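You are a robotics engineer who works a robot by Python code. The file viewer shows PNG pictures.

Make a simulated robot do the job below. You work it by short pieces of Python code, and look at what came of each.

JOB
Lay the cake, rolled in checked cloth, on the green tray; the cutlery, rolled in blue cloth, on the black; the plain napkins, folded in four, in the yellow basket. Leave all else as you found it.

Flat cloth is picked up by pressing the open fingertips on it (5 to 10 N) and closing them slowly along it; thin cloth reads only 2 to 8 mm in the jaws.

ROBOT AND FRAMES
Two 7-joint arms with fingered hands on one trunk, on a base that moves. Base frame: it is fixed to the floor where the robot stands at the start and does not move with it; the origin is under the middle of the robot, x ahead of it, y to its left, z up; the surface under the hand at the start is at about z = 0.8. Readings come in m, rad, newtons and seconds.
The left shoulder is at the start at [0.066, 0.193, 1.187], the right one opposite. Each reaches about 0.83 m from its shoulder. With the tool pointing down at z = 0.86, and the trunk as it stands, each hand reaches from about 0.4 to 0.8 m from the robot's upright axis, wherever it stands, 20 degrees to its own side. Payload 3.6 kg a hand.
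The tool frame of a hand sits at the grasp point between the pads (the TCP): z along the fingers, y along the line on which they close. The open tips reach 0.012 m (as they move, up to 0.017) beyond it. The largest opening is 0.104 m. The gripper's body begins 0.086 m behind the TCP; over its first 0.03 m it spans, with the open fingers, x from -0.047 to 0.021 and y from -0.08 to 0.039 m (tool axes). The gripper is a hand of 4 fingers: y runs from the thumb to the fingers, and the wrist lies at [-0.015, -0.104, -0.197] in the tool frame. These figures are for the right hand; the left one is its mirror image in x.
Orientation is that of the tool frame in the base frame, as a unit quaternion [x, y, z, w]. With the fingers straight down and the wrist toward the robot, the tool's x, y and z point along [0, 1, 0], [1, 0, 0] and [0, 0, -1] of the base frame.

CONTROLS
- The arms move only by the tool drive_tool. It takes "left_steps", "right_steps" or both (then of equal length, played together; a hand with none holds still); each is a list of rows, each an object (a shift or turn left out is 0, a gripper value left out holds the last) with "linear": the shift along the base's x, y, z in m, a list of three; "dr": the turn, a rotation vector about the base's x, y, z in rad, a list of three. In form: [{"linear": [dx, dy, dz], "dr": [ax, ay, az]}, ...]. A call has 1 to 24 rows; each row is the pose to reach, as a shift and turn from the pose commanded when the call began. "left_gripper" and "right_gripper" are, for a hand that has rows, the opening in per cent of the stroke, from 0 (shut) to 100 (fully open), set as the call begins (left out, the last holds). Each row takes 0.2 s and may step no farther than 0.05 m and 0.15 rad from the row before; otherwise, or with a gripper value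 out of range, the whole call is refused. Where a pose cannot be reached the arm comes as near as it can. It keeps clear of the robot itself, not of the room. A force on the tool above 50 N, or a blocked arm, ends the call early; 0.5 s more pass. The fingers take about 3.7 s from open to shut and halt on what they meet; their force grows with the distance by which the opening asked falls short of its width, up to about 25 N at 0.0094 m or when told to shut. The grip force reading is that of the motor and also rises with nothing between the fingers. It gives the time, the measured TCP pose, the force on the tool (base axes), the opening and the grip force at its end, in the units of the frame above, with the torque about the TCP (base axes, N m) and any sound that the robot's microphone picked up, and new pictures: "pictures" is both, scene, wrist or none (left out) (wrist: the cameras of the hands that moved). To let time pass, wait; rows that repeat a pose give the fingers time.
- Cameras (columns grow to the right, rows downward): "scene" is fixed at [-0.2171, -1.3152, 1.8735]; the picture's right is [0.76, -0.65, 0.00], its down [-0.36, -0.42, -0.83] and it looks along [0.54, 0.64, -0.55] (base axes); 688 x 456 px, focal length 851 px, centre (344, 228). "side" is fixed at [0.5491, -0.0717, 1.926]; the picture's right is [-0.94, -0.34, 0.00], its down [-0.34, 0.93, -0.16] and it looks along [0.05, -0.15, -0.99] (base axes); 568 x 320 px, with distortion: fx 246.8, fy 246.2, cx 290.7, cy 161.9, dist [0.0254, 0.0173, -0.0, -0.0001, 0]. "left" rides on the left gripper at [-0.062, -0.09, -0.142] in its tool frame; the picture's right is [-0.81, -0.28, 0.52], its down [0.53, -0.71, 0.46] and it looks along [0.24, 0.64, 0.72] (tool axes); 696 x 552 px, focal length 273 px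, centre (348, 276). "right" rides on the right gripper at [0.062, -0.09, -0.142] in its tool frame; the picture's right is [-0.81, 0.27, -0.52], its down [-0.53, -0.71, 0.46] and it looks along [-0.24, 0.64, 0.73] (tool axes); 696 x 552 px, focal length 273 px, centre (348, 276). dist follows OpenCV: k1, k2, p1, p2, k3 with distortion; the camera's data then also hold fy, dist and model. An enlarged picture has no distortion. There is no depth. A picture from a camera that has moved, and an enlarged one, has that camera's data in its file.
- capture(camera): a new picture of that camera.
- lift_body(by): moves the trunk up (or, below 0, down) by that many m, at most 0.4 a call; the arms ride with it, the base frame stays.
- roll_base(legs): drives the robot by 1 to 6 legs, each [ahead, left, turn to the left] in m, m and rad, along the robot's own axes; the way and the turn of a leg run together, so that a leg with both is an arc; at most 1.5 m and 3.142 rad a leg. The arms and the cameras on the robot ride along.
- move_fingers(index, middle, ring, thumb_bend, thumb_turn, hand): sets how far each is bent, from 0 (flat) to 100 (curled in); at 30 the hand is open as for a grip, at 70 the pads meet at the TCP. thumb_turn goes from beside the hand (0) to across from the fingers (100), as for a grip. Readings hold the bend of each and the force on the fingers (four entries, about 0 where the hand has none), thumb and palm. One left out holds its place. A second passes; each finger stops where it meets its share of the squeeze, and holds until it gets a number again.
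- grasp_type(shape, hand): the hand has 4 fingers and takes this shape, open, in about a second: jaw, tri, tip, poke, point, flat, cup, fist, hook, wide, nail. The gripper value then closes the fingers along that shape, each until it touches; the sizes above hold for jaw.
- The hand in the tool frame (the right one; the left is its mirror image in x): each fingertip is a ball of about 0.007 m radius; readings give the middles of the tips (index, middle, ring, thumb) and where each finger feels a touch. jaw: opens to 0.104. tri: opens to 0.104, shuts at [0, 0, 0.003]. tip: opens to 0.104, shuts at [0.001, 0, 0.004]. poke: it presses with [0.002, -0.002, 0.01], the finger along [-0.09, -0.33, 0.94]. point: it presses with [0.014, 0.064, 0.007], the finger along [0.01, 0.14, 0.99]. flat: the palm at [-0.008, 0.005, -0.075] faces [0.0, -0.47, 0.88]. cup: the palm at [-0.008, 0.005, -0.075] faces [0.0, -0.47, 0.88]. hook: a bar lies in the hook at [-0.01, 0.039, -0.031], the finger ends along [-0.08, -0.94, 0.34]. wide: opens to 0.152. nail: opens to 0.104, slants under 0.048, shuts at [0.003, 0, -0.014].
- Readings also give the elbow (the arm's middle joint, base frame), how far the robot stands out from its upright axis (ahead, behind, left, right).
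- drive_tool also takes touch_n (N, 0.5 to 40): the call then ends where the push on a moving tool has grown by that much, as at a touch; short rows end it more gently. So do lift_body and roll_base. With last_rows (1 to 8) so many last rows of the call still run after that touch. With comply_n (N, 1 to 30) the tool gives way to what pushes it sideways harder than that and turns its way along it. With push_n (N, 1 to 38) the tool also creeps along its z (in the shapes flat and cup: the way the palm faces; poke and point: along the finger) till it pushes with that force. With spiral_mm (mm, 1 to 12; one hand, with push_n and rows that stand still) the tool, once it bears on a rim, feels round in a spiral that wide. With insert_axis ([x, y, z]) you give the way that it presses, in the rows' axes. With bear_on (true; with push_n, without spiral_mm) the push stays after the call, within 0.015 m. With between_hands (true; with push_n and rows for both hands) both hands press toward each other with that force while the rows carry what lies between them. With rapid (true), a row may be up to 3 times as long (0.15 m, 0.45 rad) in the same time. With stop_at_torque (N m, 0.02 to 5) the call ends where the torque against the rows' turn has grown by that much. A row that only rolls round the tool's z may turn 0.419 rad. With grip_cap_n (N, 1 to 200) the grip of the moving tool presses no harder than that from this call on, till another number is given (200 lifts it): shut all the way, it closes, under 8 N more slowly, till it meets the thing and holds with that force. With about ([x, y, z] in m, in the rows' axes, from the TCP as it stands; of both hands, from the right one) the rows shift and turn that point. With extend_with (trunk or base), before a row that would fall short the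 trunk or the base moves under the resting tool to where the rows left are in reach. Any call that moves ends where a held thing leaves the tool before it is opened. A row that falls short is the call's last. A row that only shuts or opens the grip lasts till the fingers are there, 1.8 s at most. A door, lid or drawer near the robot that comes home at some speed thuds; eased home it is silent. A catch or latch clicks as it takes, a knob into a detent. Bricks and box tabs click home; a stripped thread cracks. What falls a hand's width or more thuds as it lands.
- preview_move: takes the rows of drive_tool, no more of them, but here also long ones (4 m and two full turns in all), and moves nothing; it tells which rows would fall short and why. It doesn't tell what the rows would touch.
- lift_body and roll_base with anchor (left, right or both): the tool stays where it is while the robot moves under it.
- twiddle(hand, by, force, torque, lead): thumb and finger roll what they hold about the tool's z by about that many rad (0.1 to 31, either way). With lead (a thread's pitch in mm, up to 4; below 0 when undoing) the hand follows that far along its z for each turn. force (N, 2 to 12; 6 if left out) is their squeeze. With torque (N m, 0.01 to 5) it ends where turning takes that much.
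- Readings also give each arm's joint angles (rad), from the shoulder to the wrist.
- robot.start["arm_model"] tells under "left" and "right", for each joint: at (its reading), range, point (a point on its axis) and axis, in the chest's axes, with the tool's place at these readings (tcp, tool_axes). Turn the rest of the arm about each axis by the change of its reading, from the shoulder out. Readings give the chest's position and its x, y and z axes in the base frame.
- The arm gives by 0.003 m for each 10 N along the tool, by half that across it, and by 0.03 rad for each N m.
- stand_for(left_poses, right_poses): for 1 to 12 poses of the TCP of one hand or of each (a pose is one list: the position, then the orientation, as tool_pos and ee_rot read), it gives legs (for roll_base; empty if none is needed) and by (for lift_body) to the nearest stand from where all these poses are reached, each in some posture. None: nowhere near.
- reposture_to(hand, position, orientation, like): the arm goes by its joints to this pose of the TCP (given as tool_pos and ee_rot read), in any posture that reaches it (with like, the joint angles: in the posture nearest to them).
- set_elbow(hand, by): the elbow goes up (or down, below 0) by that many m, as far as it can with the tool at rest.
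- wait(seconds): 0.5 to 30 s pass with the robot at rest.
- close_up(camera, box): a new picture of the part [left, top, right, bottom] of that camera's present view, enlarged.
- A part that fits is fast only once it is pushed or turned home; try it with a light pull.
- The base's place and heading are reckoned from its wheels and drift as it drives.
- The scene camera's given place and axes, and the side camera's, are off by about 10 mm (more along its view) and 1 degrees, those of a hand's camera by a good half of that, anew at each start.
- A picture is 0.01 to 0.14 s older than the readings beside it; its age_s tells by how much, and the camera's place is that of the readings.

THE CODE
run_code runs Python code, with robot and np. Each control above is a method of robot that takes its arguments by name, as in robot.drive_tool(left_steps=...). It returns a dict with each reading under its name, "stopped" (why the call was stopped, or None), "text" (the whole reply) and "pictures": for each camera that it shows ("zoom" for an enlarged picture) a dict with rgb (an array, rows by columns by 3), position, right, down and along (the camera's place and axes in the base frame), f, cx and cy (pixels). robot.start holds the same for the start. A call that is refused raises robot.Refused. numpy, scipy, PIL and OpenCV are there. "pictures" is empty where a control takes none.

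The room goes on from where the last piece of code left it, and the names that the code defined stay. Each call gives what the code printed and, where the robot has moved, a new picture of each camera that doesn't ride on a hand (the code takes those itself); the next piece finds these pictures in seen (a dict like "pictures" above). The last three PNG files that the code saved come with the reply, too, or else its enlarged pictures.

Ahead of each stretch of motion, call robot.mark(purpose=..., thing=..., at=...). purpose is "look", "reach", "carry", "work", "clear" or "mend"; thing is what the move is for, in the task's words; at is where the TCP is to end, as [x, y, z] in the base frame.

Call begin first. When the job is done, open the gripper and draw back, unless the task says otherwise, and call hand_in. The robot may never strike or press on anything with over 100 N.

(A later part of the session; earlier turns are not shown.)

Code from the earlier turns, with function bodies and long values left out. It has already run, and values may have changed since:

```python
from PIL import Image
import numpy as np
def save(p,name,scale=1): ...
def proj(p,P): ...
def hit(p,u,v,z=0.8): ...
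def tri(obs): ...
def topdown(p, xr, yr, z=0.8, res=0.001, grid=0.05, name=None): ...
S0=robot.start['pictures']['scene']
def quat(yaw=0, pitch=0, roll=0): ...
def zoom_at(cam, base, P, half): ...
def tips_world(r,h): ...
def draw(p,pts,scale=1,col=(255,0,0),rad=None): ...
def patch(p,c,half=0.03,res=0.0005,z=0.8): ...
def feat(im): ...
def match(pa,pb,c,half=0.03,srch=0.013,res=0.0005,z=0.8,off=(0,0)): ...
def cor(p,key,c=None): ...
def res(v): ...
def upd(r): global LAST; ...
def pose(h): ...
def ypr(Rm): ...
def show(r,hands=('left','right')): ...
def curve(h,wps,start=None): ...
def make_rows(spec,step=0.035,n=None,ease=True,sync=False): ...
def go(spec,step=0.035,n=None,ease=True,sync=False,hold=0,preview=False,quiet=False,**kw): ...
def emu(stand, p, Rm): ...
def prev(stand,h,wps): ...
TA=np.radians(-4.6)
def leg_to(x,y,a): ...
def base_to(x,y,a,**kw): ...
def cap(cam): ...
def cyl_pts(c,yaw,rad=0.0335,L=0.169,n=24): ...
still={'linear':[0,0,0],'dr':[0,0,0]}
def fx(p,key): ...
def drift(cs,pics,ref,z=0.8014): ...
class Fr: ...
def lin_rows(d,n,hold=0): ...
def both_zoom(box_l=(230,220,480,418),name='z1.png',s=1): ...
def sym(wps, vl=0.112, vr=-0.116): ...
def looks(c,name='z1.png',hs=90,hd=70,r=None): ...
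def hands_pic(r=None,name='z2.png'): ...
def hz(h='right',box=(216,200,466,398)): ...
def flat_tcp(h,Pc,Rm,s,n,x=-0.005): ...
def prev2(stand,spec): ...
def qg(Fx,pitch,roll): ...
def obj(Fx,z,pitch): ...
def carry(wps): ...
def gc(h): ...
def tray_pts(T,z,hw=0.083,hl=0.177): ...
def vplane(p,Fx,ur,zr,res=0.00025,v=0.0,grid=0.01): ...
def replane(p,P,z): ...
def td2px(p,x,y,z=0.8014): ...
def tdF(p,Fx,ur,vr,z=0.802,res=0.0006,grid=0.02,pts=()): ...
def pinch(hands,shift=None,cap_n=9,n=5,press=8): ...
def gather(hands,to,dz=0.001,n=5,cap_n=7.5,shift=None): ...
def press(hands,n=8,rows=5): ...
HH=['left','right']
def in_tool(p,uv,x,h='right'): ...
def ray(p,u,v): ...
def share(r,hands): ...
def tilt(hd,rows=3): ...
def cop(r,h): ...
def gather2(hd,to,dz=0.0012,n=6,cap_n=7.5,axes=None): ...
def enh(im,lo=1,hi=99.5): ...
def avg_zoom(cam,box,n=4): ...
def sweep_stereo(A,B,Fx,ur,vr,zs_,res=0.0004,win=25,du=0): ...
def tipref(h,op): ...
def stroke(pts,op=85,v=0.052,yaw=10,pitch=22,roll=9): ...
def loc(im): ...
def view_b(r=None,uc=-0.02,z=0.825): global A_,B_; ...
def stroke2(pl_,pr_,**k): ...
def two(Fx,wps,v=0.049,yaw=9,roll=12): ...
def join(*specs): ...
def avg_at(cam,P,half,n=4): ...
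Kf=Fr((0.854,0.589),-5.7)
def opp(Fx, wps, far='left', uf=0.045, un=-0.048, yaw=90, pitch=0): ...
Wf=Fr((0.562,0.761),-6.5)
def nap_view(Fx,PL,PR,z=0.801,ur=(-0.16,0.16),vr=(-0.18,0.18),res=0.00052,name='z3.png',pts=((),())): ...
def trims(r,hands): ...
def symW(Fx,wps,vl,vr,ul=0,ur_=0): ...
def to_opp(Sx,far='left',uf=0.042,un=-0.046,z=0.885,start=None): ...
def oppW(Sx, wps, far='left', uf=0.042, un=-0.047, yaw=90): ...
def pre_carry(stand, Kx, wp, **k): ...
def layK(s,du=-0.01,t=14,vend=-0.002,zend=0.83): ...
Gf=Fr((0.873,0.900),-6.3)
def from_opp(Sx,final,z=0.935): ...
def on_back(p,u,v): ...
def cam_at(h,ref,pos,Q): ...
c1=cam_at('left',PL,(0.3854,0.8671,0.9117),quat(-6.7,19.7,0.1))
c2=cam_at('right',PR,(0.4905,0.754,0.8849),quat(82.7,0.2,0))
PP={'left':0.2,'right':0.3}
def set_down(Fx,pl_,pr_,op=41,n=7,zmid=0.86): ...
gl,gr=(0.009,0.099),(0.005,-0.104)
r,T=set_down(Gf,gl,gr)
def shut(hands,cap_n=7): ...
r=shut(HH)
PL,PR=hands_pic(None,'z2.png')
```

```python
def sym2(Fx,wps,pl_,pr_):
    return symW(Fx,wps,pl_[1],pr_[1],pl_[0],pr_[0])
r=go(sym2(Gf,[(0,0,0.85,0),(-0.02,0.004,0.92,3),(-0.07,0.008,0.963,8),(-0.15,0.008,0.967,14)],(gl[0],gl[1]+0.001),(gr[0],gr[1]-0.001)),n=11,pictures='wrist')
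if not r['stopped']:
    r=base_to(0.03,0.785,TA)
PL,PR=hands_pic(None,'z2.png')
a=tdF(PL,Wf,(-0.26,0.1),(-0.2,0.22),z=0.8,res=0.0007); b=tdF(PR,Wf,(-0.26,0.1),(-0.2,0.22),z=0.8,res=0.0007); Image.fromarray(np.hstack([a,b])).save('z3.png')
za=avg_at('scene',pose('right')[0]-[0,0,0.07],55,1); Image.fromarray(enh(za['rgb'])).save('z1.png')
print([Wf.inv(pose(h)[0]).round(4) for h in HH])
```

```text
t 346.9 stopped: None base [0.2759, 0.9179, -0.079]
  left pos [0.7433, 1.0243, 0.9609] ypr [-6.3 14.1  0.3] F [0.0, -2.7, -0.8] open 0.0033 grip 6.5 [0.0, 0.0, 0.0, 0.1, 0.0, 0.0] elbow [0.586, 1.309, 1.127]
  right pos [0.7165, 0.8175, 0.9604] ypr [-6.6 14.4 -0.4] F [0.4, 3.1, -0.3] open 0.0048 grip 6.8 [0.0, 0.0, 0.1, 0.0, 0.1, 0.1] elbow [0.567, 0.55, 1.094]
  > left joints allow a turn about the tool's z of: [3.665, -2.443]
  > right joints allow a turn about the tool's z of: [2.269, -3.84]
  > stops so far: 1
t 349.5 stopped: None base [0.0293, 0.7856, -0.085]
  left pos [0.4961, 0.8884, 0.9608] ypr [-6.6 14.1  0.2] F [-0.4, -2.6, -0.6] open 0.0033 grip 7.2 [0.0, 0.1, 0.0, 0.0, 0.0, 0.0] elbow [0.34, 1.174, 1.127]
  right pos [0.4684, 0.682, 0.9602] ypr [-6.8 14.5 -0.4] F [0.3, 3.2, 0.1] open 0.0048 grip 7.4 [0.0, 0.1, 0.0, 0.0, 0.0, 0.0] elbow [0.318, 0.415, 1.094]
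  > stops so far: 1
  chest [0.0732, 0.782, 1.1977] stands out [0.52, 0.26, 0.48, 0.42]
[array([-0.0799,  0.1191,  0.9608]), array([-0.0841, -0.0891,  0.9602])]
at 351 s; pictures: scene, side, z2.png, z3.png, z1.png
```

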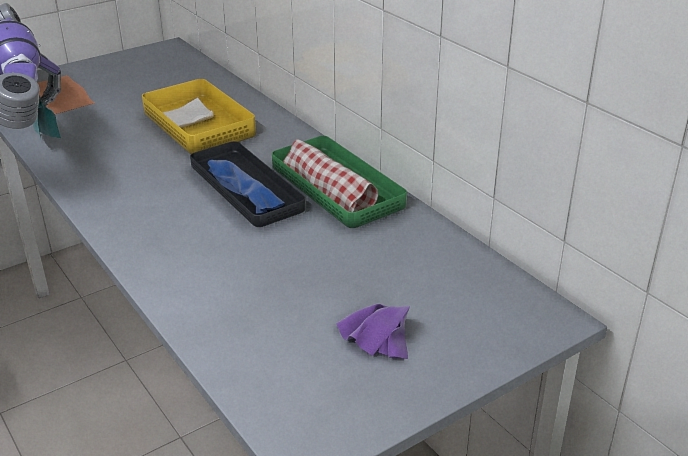

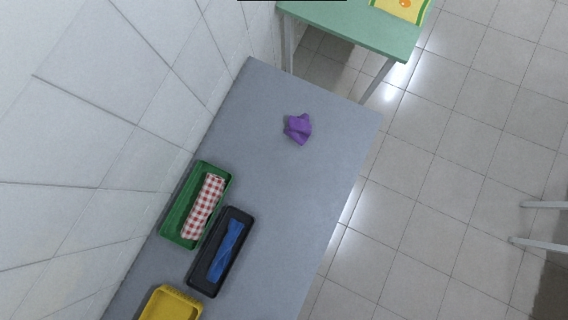

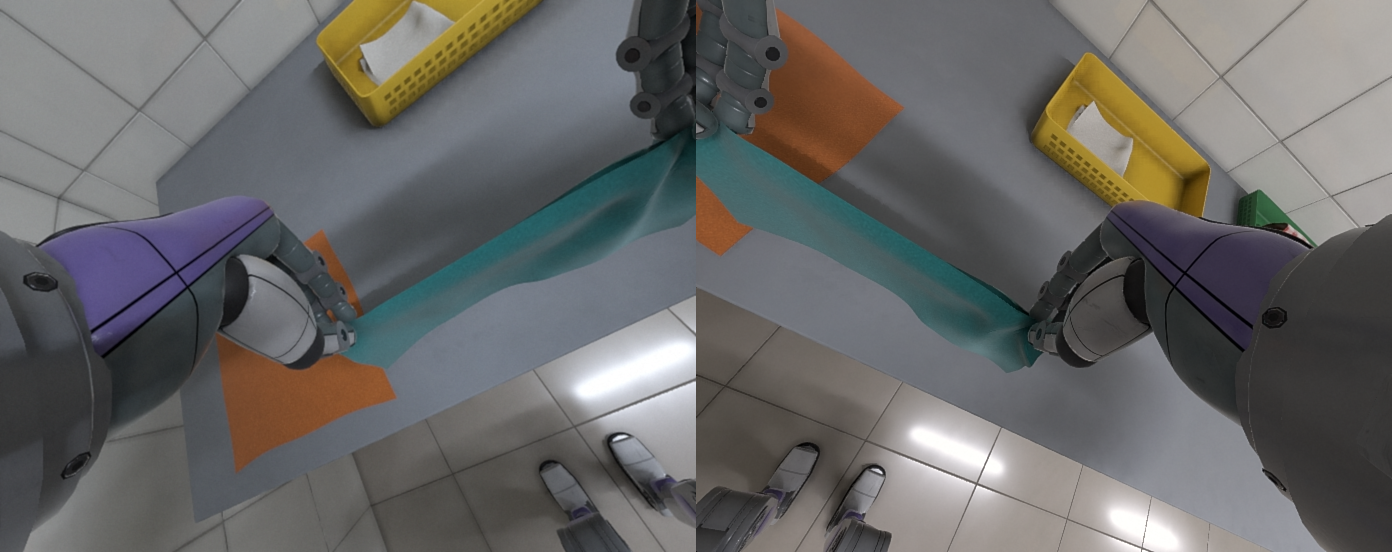

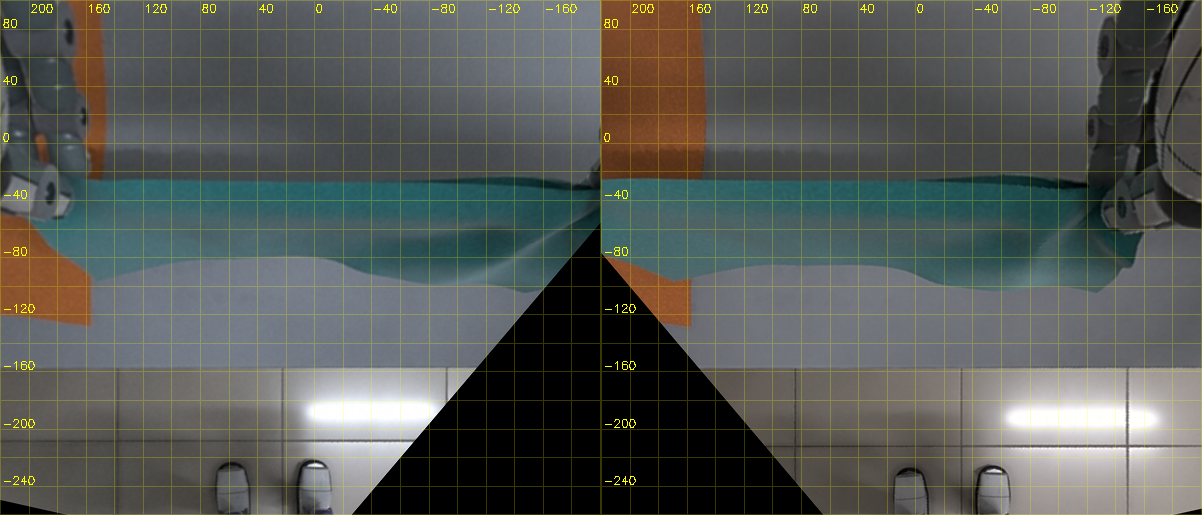

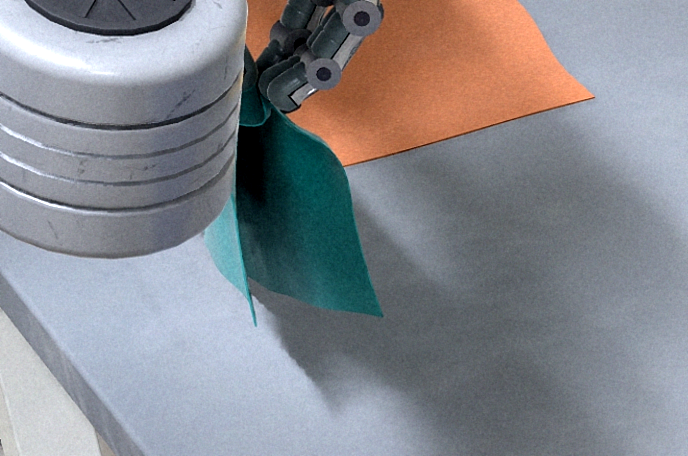

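```python
gl,gr=(0.002,0.1015),(-0.002,-0.1015)
spec=sym2(Wf,[(-0.15,-0.005,0.958,20),(-0.205,-0.018,0.945,24),(-0.213,-0.02,0.91,25)],gl,gr)
rr=go(spec,n=10,preview=True)
if 'every row' in rr['text']:
    r=go(spec,n=10,pictures='wrist')
    PL,PR=hands_pic(r,'z2.png')
    za=avg_at('scene',Wf(-0.17,-0.1,0.83),55,1); Image.fromarray(enh(za['rgb'])).save('z1.png')
```

```text
10 rows: every row is in reach
left fingertips at the last pose, as now bent (base frame): [[0.366, 0.86, 0.904], [0.366, 0.877, 0.905], [0.367, 0.894, 0.909], [0.355, 0.866, 0.911]]
right fingertips at the last pose, as now bent (base frame): [[0.341, 0.67, 0.904], [0.337, 0.653, 0.906], [0.334, 0.638, 0.909], [0.328, 0.667, 0.911]]
t 353.2 stopped: None base [0.029, 0.7855, -0.085]
  left pos [0.3615, 0.8661, 0.9093] ypr [-6.5 24.9 -0.2] F [0.1, -0.2, -0.7] open 0.0033 grip 7.6 [0.0, 0.0, 0.0, 0.0, 0.0, 0.1] elbow [0.332, 1.169, 1.093]
  right pos [0.3339, 0.6645, 0.9097] ypr [-6.6 24.9 -0.3] F [0.0, 1.5, 0.0] open 0.0048 grip 7.3 [0.0, 0.0, 0.0, 0.0, 0.0, 0.0] elbow [0.278, 0.368, 1.098]
  > left joints allow a turn about the tool's z of: [4.189, -2.094]
  > right joints allow a turn about the tool's z of: [2.094, -4.363]
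  > stops so far: 1
at 354 s; pictures: scene, side, z2.png, z1.png
```

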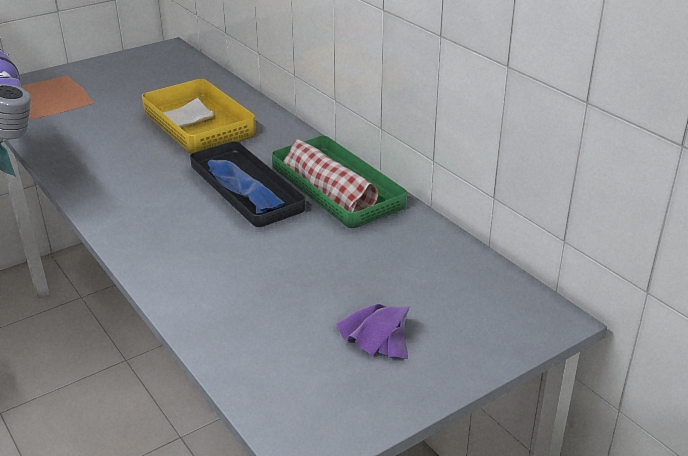

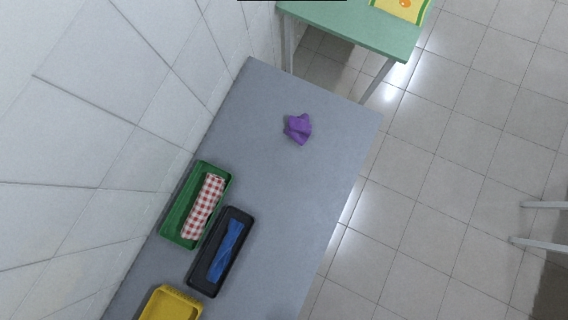

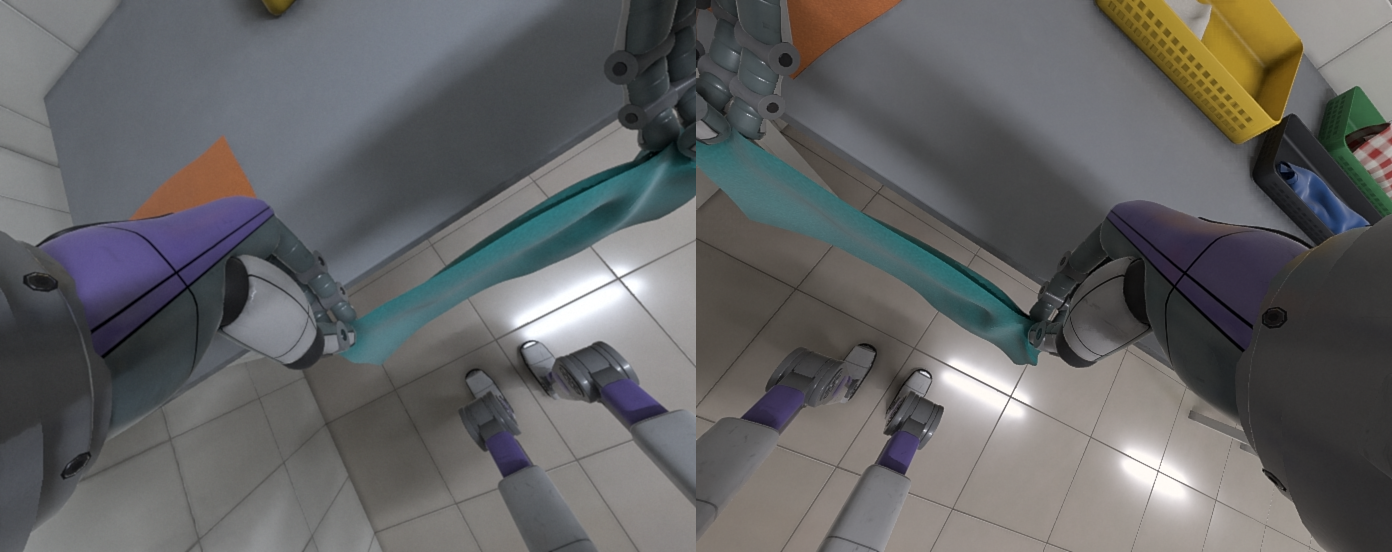

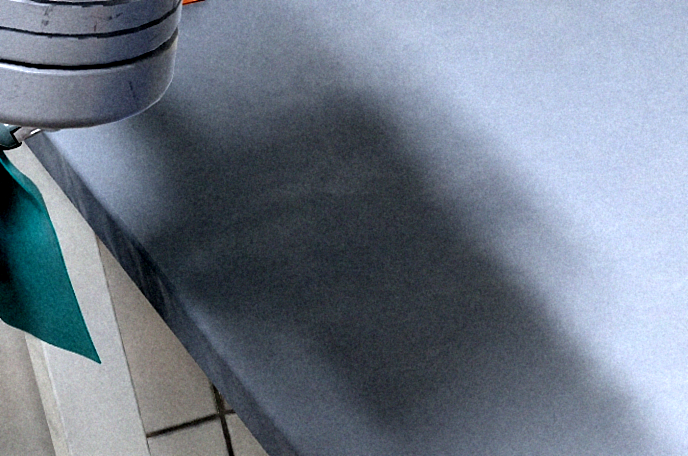

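```python
SWEEP=[(-0.175,-0.02,0.897,24),(-0.115,-0.02,0.866,24),(-0.07,-0.02,0.842,25),(-0.03,-0.02,0.829,25),(0.02,-0.02,0.823,25)]
r=go(sym2(Wf,SWEEP,gl,gr),n=13,pictures='wrist')
PL,PR=hands_pic(r,'z2.png'); nap_view(Wf,PL,PR,z=0.803,ur=(-0.18,0.1))
za=avg_at('scene',Wf(-0.04,-0.06,0.82),60,1); Image.fromarray(enh(za['rgb'])).save('z1.png')
```

```text
t 356.8 stopped: None base [0.029, 0.7854, -0.085]
  left pos [0.5932, 0.839, 0.8241] ypr [-6.6 25.   0.3] F [-0.1, -0.4, -0.9] open 0.0033 grip 7.1 [0.1, 0.0, 0.1, 0.1, 0.0, 0.1] elbow [0.385, 1.063, 1.076]
  right pos [0.5669, 0.638, 0.8233] ypr [-6.4 25.2  0.2] F [0.0, 1.3, 0.1] open 0.0051 grip 7.0 [0.0, 0.0, 0.0, 0.0, 0.0, 0.0] elbow [0.33, 0.4439, 1.08]
  > left joints allow a turn about the tool's z of: [1.222, -1.222]
  > right joints allow a turn about the tool's z of: [1.396, -1.396]
  > stops so far: 1
at 357 s; pictures: scene, side, z2.png, z3.png, z1.png
```

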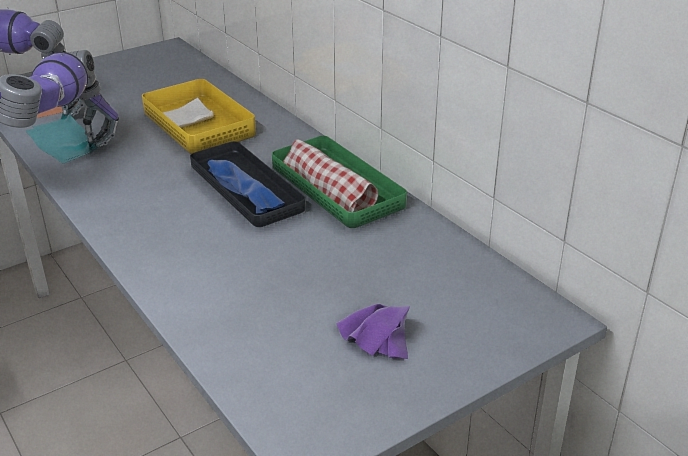

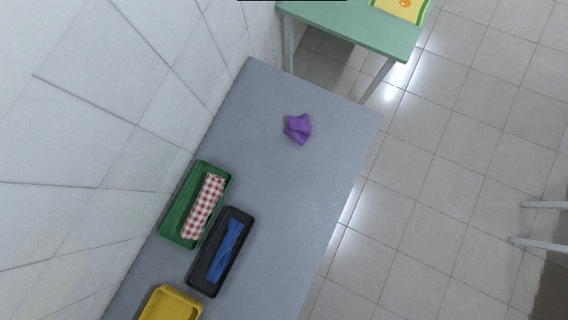

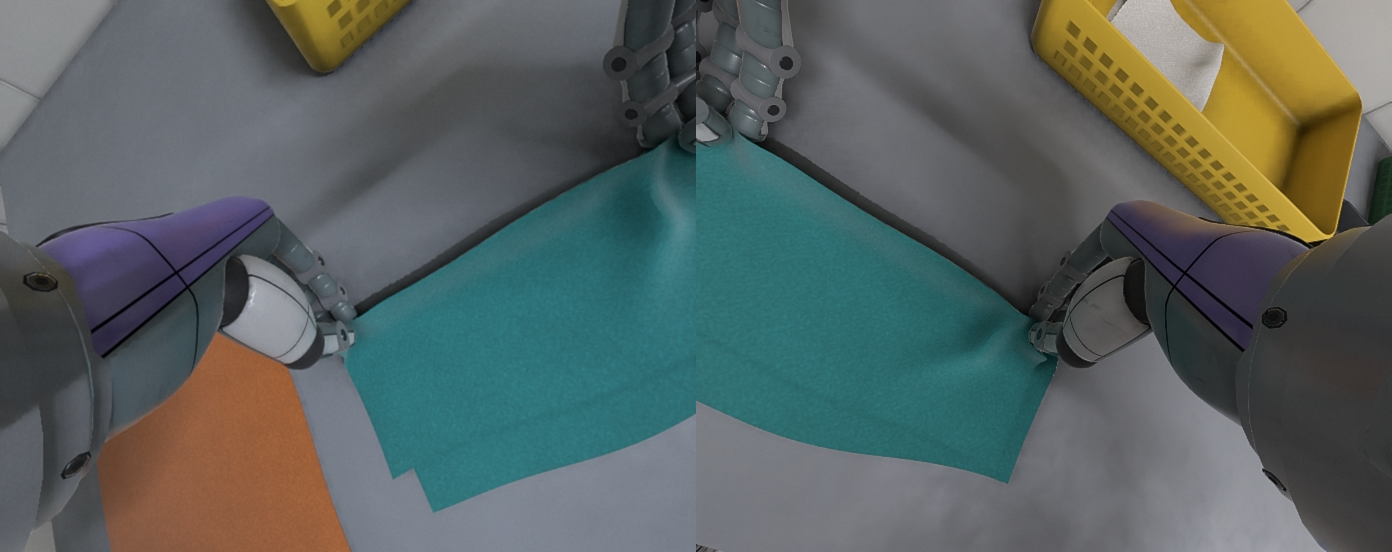

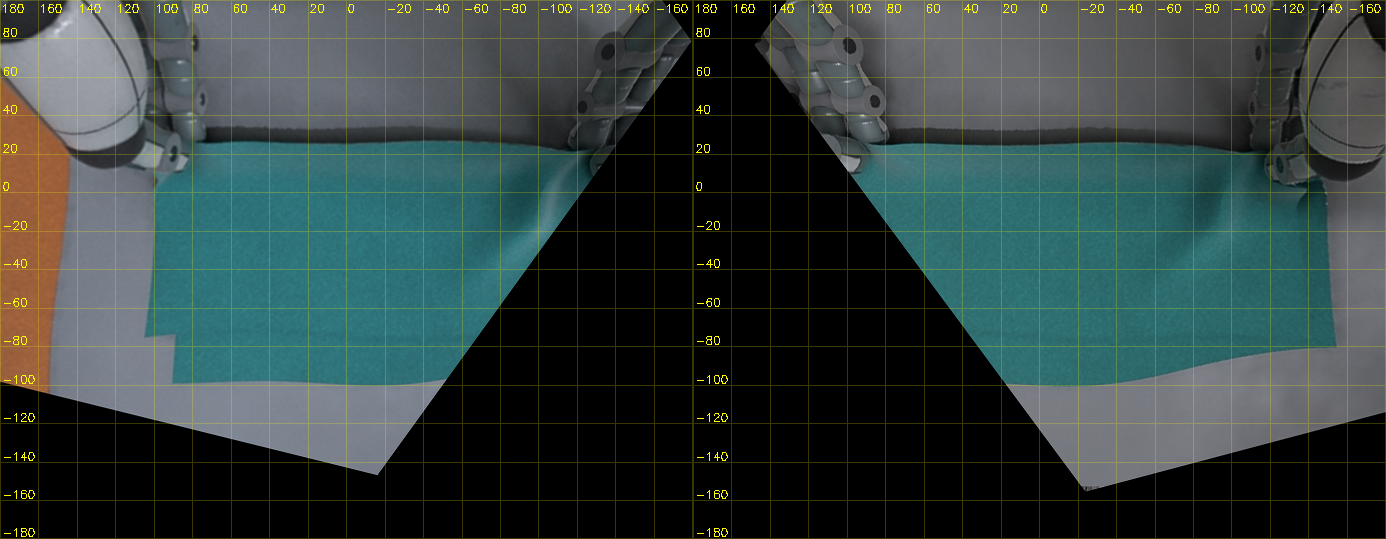

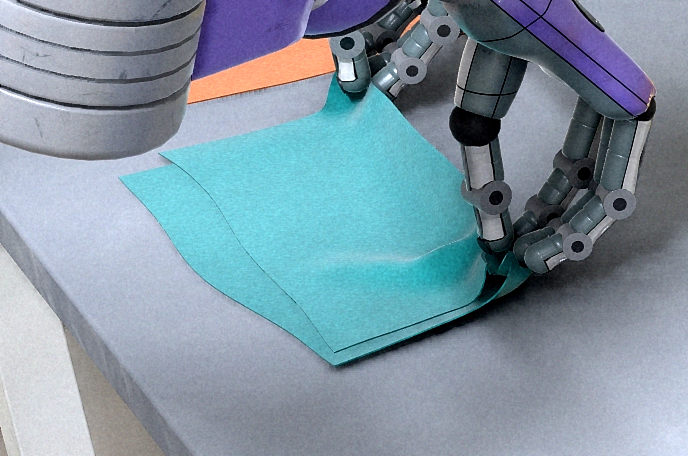

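```python
robot.mark(purpose='reach',thing='doubled teal napkin, for the second fold',at=Wf(0.016,-0.026,0.88).tolist())
r=go(sym2(Wf,[(0.022,-0.02,0.8245,22),(0.025,-0.02,0.829,17)],gl,gr),n=4,ease=False,left_gripper=43,right_gripper=43,quiet=True)
Sf=Fr(Wf(-0.024,-0.026,0)[:2],-6.8)
spec=to_opp(Sf,uf=0.042,un=-0.044)
rr=go(spec,n=16,sync=True,preview=True)
if 'every row' in rr['text']:
    r=go(spec,n=16,sync=True,pictures='wrist')
    PL,PR=hands_pic(r,'z2.png'); nap_view(Sf,PL,PR,z=0.803,ur=(-0.12,0.12))
    za=avg_at('scene',Sf(0,0,0.83),65,1); Image.fromarray(enh(za['rgb'])).save('z1.png')
```

```text
16 rows: every row is in reach
left fingertips at the last pose, as now bent (base frame): [[0.568, 0.705, 0.881], [0.585, 0.703, 0.881], [0.601, 0.7, 0.885], [0.581, 0.763, 0.882]]
right fingertips at the last pose, as now bent (base frame): [[0.489, 0.773, 0.881], [0.506, 0.771, 0.881], [0.523, 0.769, 0.885], [0.488, 0.713, 0.882]]
t 362.1 stopped: None base [0.029, 0.7854, -0.085]
  left pos [0.577, 0.7329, 0.8854] ypr [-96.7  -0.   -0.1] F [0.0, 0.1, -0.7] open 0.0441 grip 0.0 [0.0, 0.1, 0.1, 0.0, 0.0, 0.0] elbow [0.397, 1.037, 1.086]
  right pos [0.4911, 0.7426, 0.8847] ypr [82.9  0.5 -0.1] F [0.0, -0.1, 0.1] open 0.0429 grip 0.0 [0.1, 0.1, 0.0, 0.0, 0.0, 0.1] elbow [0.317, 0.41, 1.1]
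  > left joints allow a turn about the tool's z of: [0.698, -1.396]
  > right joints allow a turn about the tool's z of: [2.443, -1.222]
  > stops so far: 1
at 362 s; pictures: scene, side, z2.png, z3.png, z1.png
```

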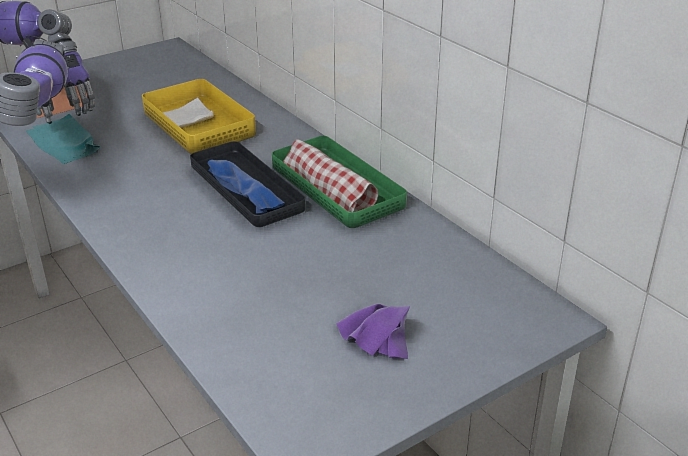

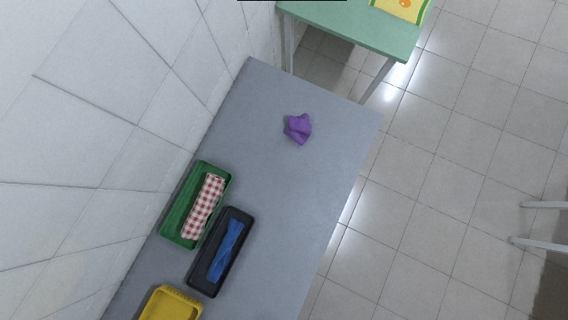

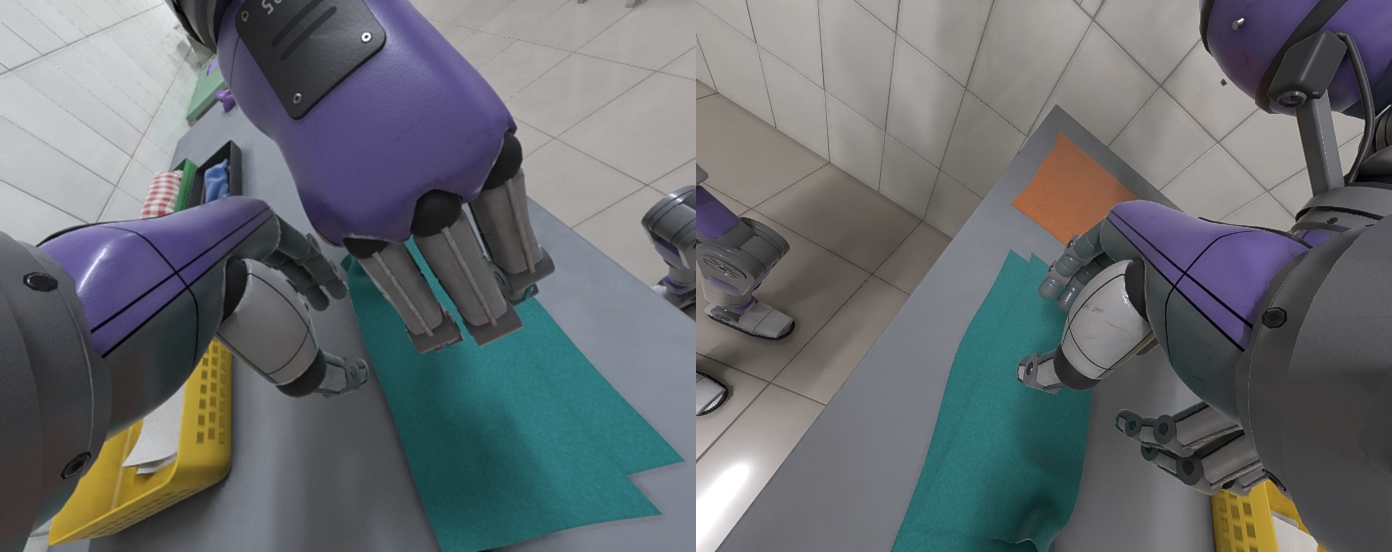

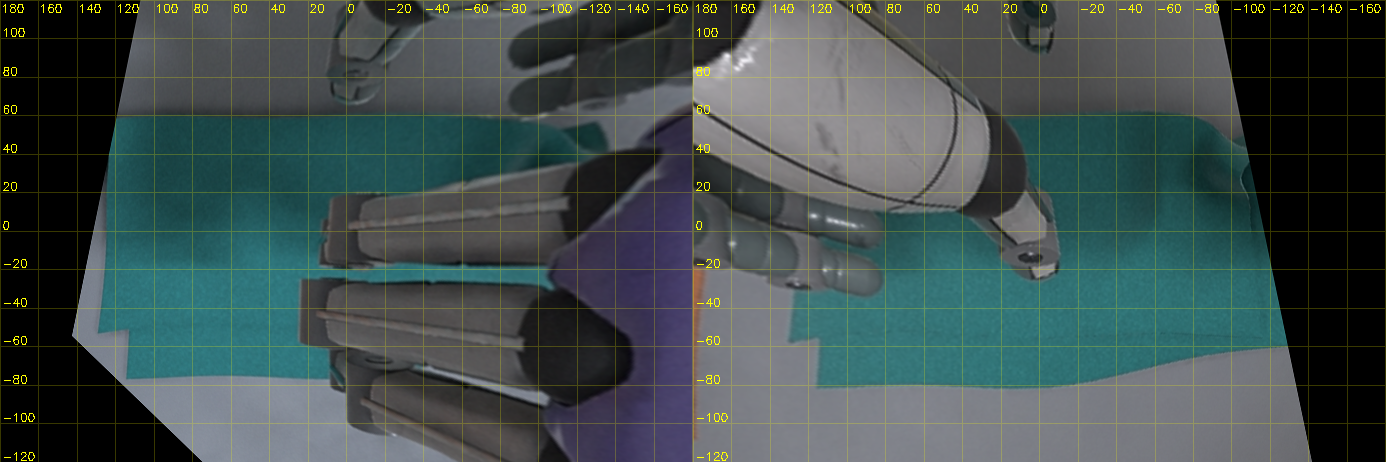

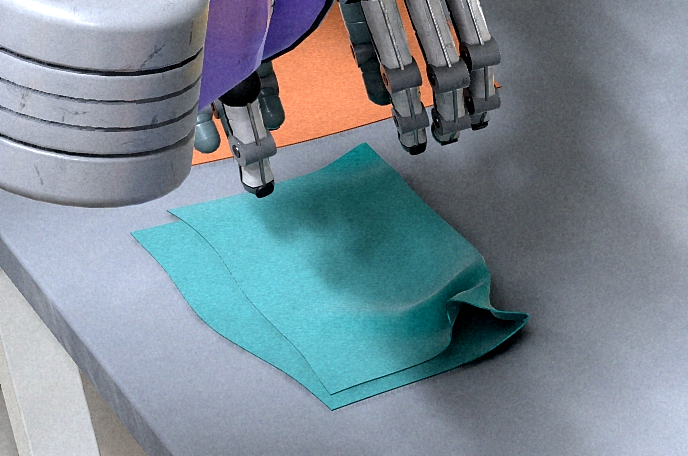

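```python
KW=dict(uf=0.0455,un=-0.041)
r=go(oppW(Sf,[(0,-0.002,0.8165,0)],**KW),n=5,quiet=True)
r=press(HH,n=9); share(r,HH); T=trims(r,HH)
if all(abs(cop(r,h))<0.03 for h in HH):
    robot.mark(purpose='work',thing='fold the teal napkin in four',at=Sf(0.045,-0.002,0.97).tolist())
    r=gather2(T,8); r=shut(HH)
PL,PR=hands_pic(None,'z2.png')
za=avg_at('scene',Sf(0,0,0.83),60,1); Image.fromarray(enh(za['rgb'])).save('z1.png')
a=avg_zoom('right',[250,240,410,367],1); b=avg_zoom('left',[286,240,446,367],1)
Image.fromarray(np.hstack([enh(b['rgb']),enh(a['rgb'])])).save('z3.png')
```

```text
pressed [(0.8125, 10.6), (0.8123, 7.6)]
left F [-1.1  0.5 10.6] tau [0.14 0.01 0.04] centre of pressure y,x (mm) -12.6 -1.4 open 0.0441 z 0.8125 ypr [-96.7   0.3   0.4]
right F [-0.8 -0.1  7.6] tau [0.03 0.01 0.04] centre of pressure y,x (mm) 4.0 0.6 open 0.0459 z 0.8123 ypr [83.3 -0.3  0.1]
left pitch 0.26 cop -12.6 trim 0.23
right pitch -0.34 cop 4.0 trim -0.05
left F [-1.  -1.5  8.7] tau [-0.14  0.04  0.  ] centre of pressure y,x (mm) 14.5 -1.7 open 0.0105 z 0.8115 ypr [-96.7   0.3   0.4]
right F [ 0.4 -0.2  9.6] tau [-0.12  0.    0.  ] centre of pressure y,x (mm) -12.3 -1.0 open 0.0081 z 0.8122 ypr [83.3 -0.1  0. ]
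[6.2, 1.5] None
shut [(0.0102, 7.3), (0.0069, 7.2)] None
at 368 s; pictures: scene, side, z2.png, z1.png, z3.png
```

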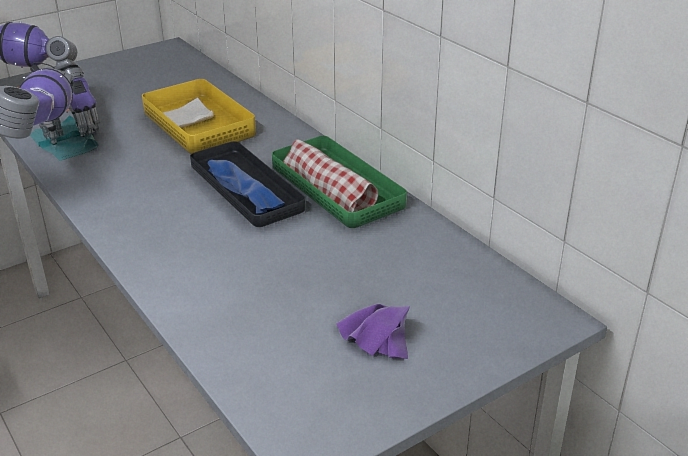

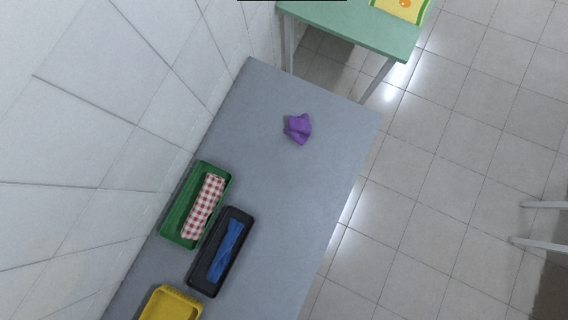

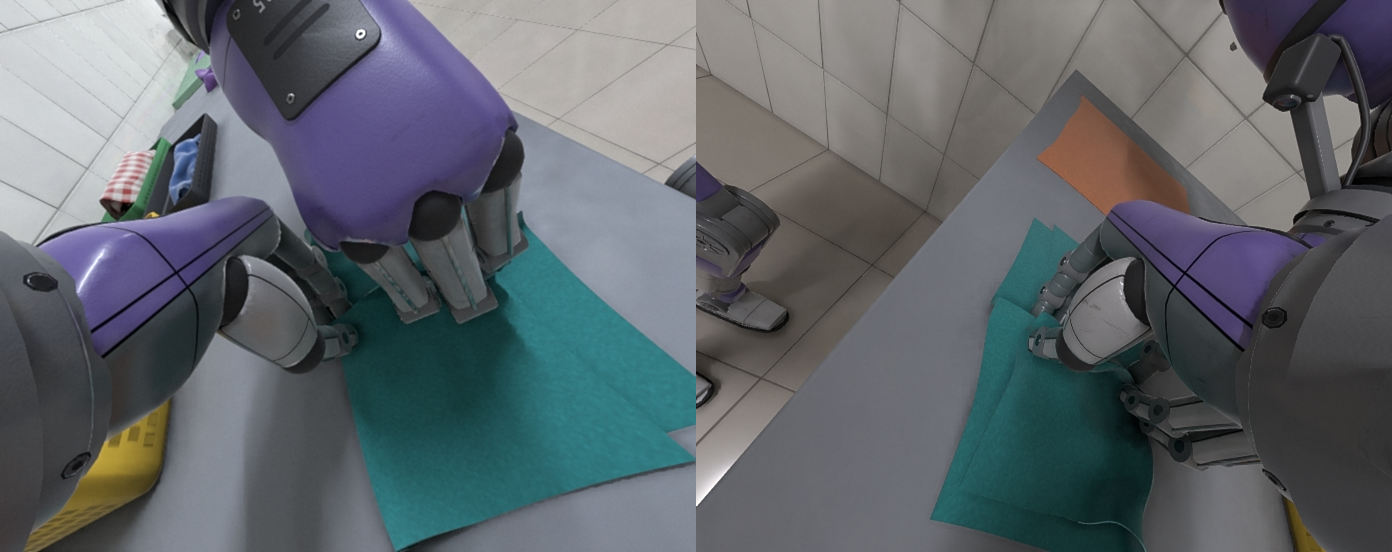

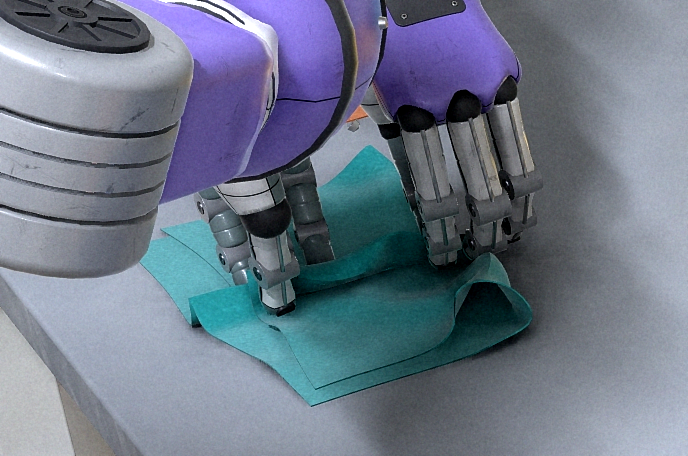

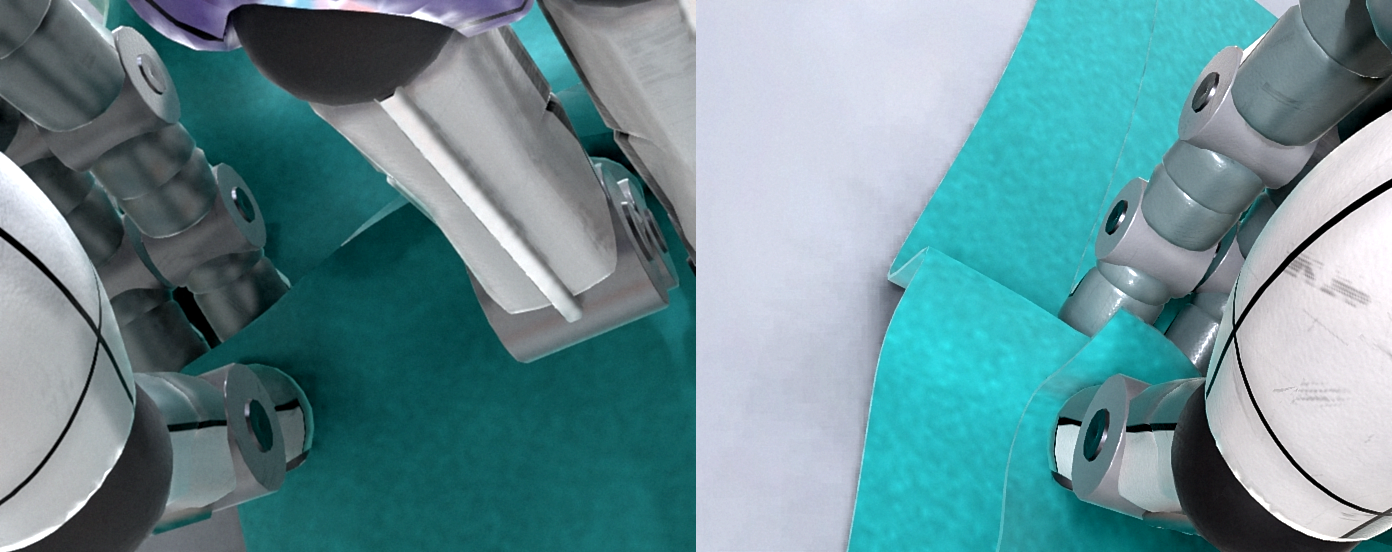

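```python
ST=(0.28,0.585,TA)
end=pre_carry(ST,Kf,(-0.004,-0.195,1.0,0),**KW)
spec=join(oppW(Sf,[(0,-0.002,0.85,0),(0.003,-0.01,0.93,0),(0.02,-0.06,0.985,0)],**KW),end)
rr=go(spec,n=13,preview=True)
prev2(ST,oppW(Kf,layK(-1,du=-0.004,vend=0.028),**KW))
if 'every row' in rr['text']:
    r=go(spec,n=13,pictures='wrist')
    PL,PR=hands_pic(r,'z2.png')
    za=avg_at('scene',pose('right')[0]+[0.04,0,-0.07],60,1); Image.fromarray(enh(za['rgb'])).save('z1.png')
```

```text
13 rows: left hand would fall short: row 12, 13 (row 12: the arm is stretched; short by 0.004 m and 0.0 rad; the last pose is in reach with the trunk moved by -0.1 m; with extend_with the robot looks for a place from which the rows are in reach)
left fingertips at the last pose, as now bent (base frame): [[0.617, 0.583, 0.991], [0.634, 0.581, 0.991], [0.651, 0.582, 0.994], [0.623, 0.599, 0.993]]
right fingertips at the last pose, as now bent (base frame): [[0.532, 0.605, 0.992], [0.549, 0.605, 0.991], [0.565, 0.6, 0.994], [0.536, 0.587, 0.993]]
(0.28, 0.585, np.float64(-0.08028514559173916)) -> ['left hand would fall short: row 1, 2 (row 1: the arm is stretched; short by 0.023 m and 0.0 rad; another posture of the arm reaches the last pose; with extend_with the robot looks for a place from which the rows are in reach)']
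at 368 s; pictures: scene, side
```

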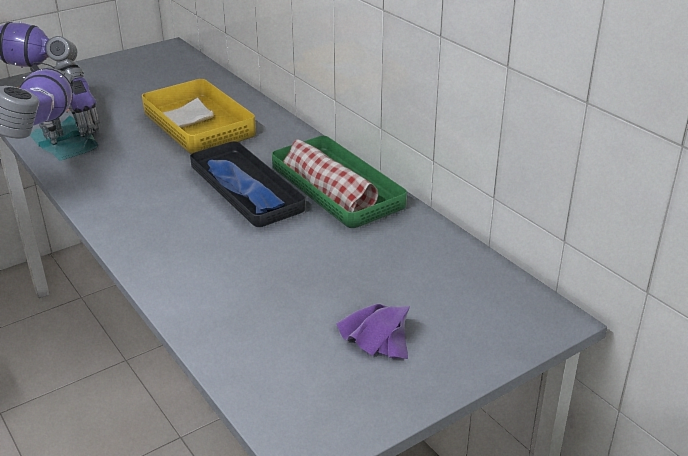

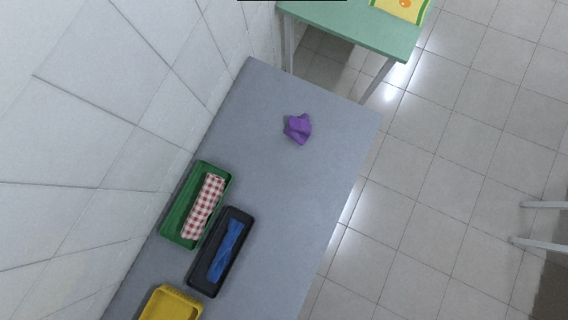

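```python
for st in [(0.284,0.54,TA),(0.282,0.50,TA),(0.278,0.46,TA)]:
    prev2(st,oppW(Kf,layK(-1,du=-0.007,vend=0.028),**KW))
ST=(0.282,0.50,TA)
end=pre_carry(ST,Kf,(-0.007,-0.195,1.0,0),**KW)
spec=join(oppW(Sf,[(0,-0.002,0.85,0),(0.003,-0.005,0.93,0),(0.025,-0.03,0.985,0)],**KW),end)
rr=go(spec,n=12,preview=True)
if 'every row' in rr['text']:
    r=go(spec,n=12,pictures='wrist')
    PL,PR=hands_pic(r,'z2.png')
    za=avg_at('scene',pose('right')[0]+[0.04,0,-0.07],60,1); Image.fromarray(enh(za['rgb'])).save('z1.png')
```

```text
(0.284, 0.54, np.float64(-0.08028514559173916)) -> ['every row is in reach']
(0.282, 0.5, np.float64(-0.08028514559173916)) -> ['every row is in reach']
(0.278, 0.46, np.float64(-0.08028514559173916)) -> ['every row is in reach']
12 rows: every row is in reach
left fingertips at the last pose, as now bent (base frame): [[0.613, 0.668, 0.991], [0.63, 0.666, 0.991], [0.646, 0.668, 0.994], [0.619, 0.685, 0.993]]
right fingertips at the last pose, as now bent (base frame): [[0.528, 0.69, 0.992], [0.545, 0.691, 0.991], [0.56, 0.685, 0.994], [0.532, 0.672, 0.993]]
t 370.7 stopped: None base [0.029, 0.7855, -0.085]
  left pos [0.6189, 0.6762, 0.9941] ypr [-96.    0.4  -0.3] F [-0.8, 0.0, -1.2] open 0.0096 grip 6.9 [0.0, 0.0, 0.0, 0.0, 0.1, 0.1] elbow [0.418, 0.952, 1.156]
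  right pos [0.5325, 0.6827, 0.9959] ypr [83.8  0.3  0.4] F [0.1, 0.2, -0.3] open 0.0063 grip 6.7 [0.0, 0.1, 0.0, 0.0, 0.0, 0.1] elbow [0.318, 0.395, 1.153]
  > left joints allow a turn about the tool's z of: [0.175, -1.396]
  > right joints allow a turn about the tool's z of: [2.269, -1.396]
  > stops so far: 1
at 372 s; pictures: scene, side, z2.png, z1.png
```

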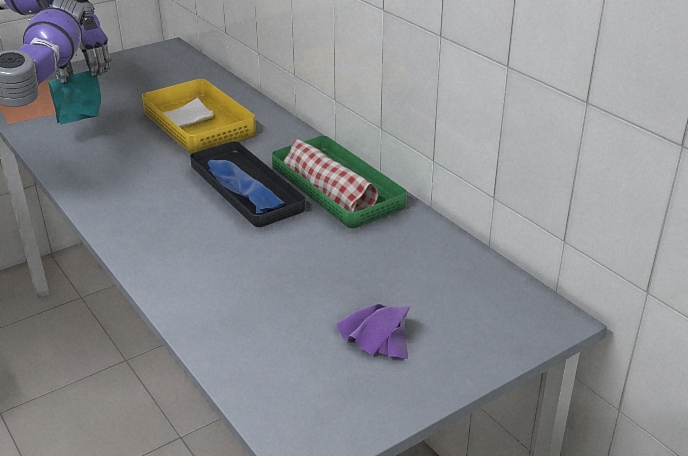

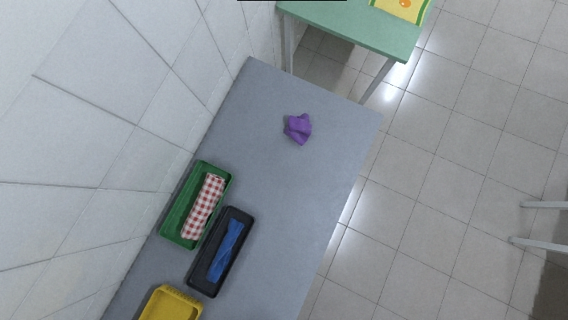

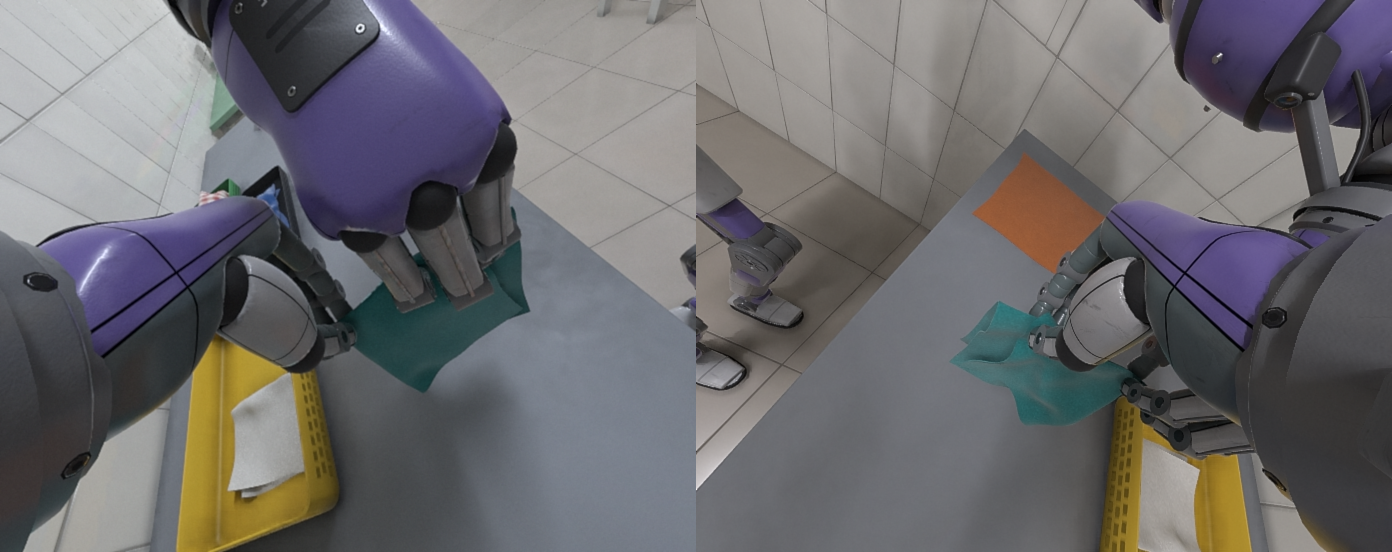

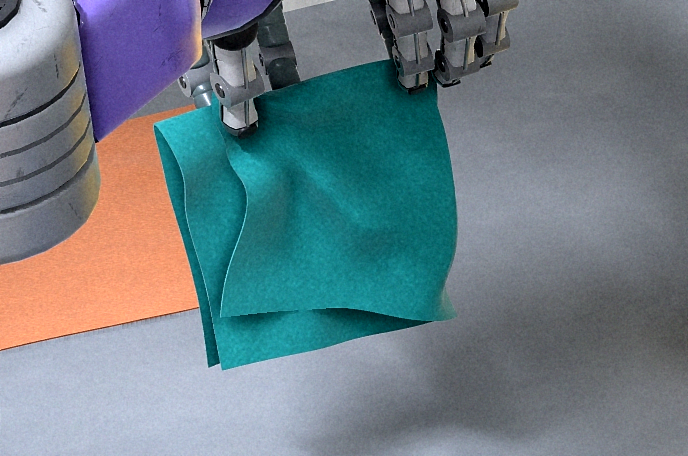

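```python
robot.mark(purpose='carry',thing='teal napkin folded in four, to the yellow basket',at=Kf(0.038,-0.03,0.83).tolist())
r=base_to(*ST)
PL,PR=hands_pic(None,'z2.png')
a=tdF(PL,Kf,(-0.14,0.14),(-0.3,0.16),z=0.86,res=0.0007); b=tdF(PR,Kf,(-0.14,0.14),(-0.3,0.16),z=0.86,res=0.0007)
Image.fromarray(np.hstack([a,b])).save('z3.png')
za=avg_at('scene',Kf(0,-0.12,0.89),75,1); Image.fromarray(enh(za['rgb'])).save('z1.png')
print([Kf.inv(pose(h)[0]).round(3) for h in HH])
```

```text
t 375.2 stopped: None base [0.2742, 0.4997, -0.086]
  left pos [0.8676, 0.3886, 0.9938] ypr [-96.1   0.4  -0.3] F [-0.4, -0.4, -0.9] open 0.0096 grip 7.4 [0.0, 0.0, 0.0, 0.0, 0.0, 0.0] elbow [0.667, 0.665, 1.156]
  right pos [0.7811, 0.3954, 0.9952] ypr [83.8  0.3  0.4] F [0.5, 0.0, 0.1] open 0.0063 grip 7.2 [0.0, 0.0, 0.0, 0.1, 0.0, 0.0] elbow [0.566, 0.107, 1.152]
  > stops so far: 1
  chest [0.3218, 0.4949, 1.1984] stands out [0.67, 0.26, 0.28, 0.44]
[array([ 0.033, -0.198,  0.994]), array([-0.053, -0.2  ,  0.995])]
at 377 s; pictures: scene, side, z2.png, z3.png, z1.png
```

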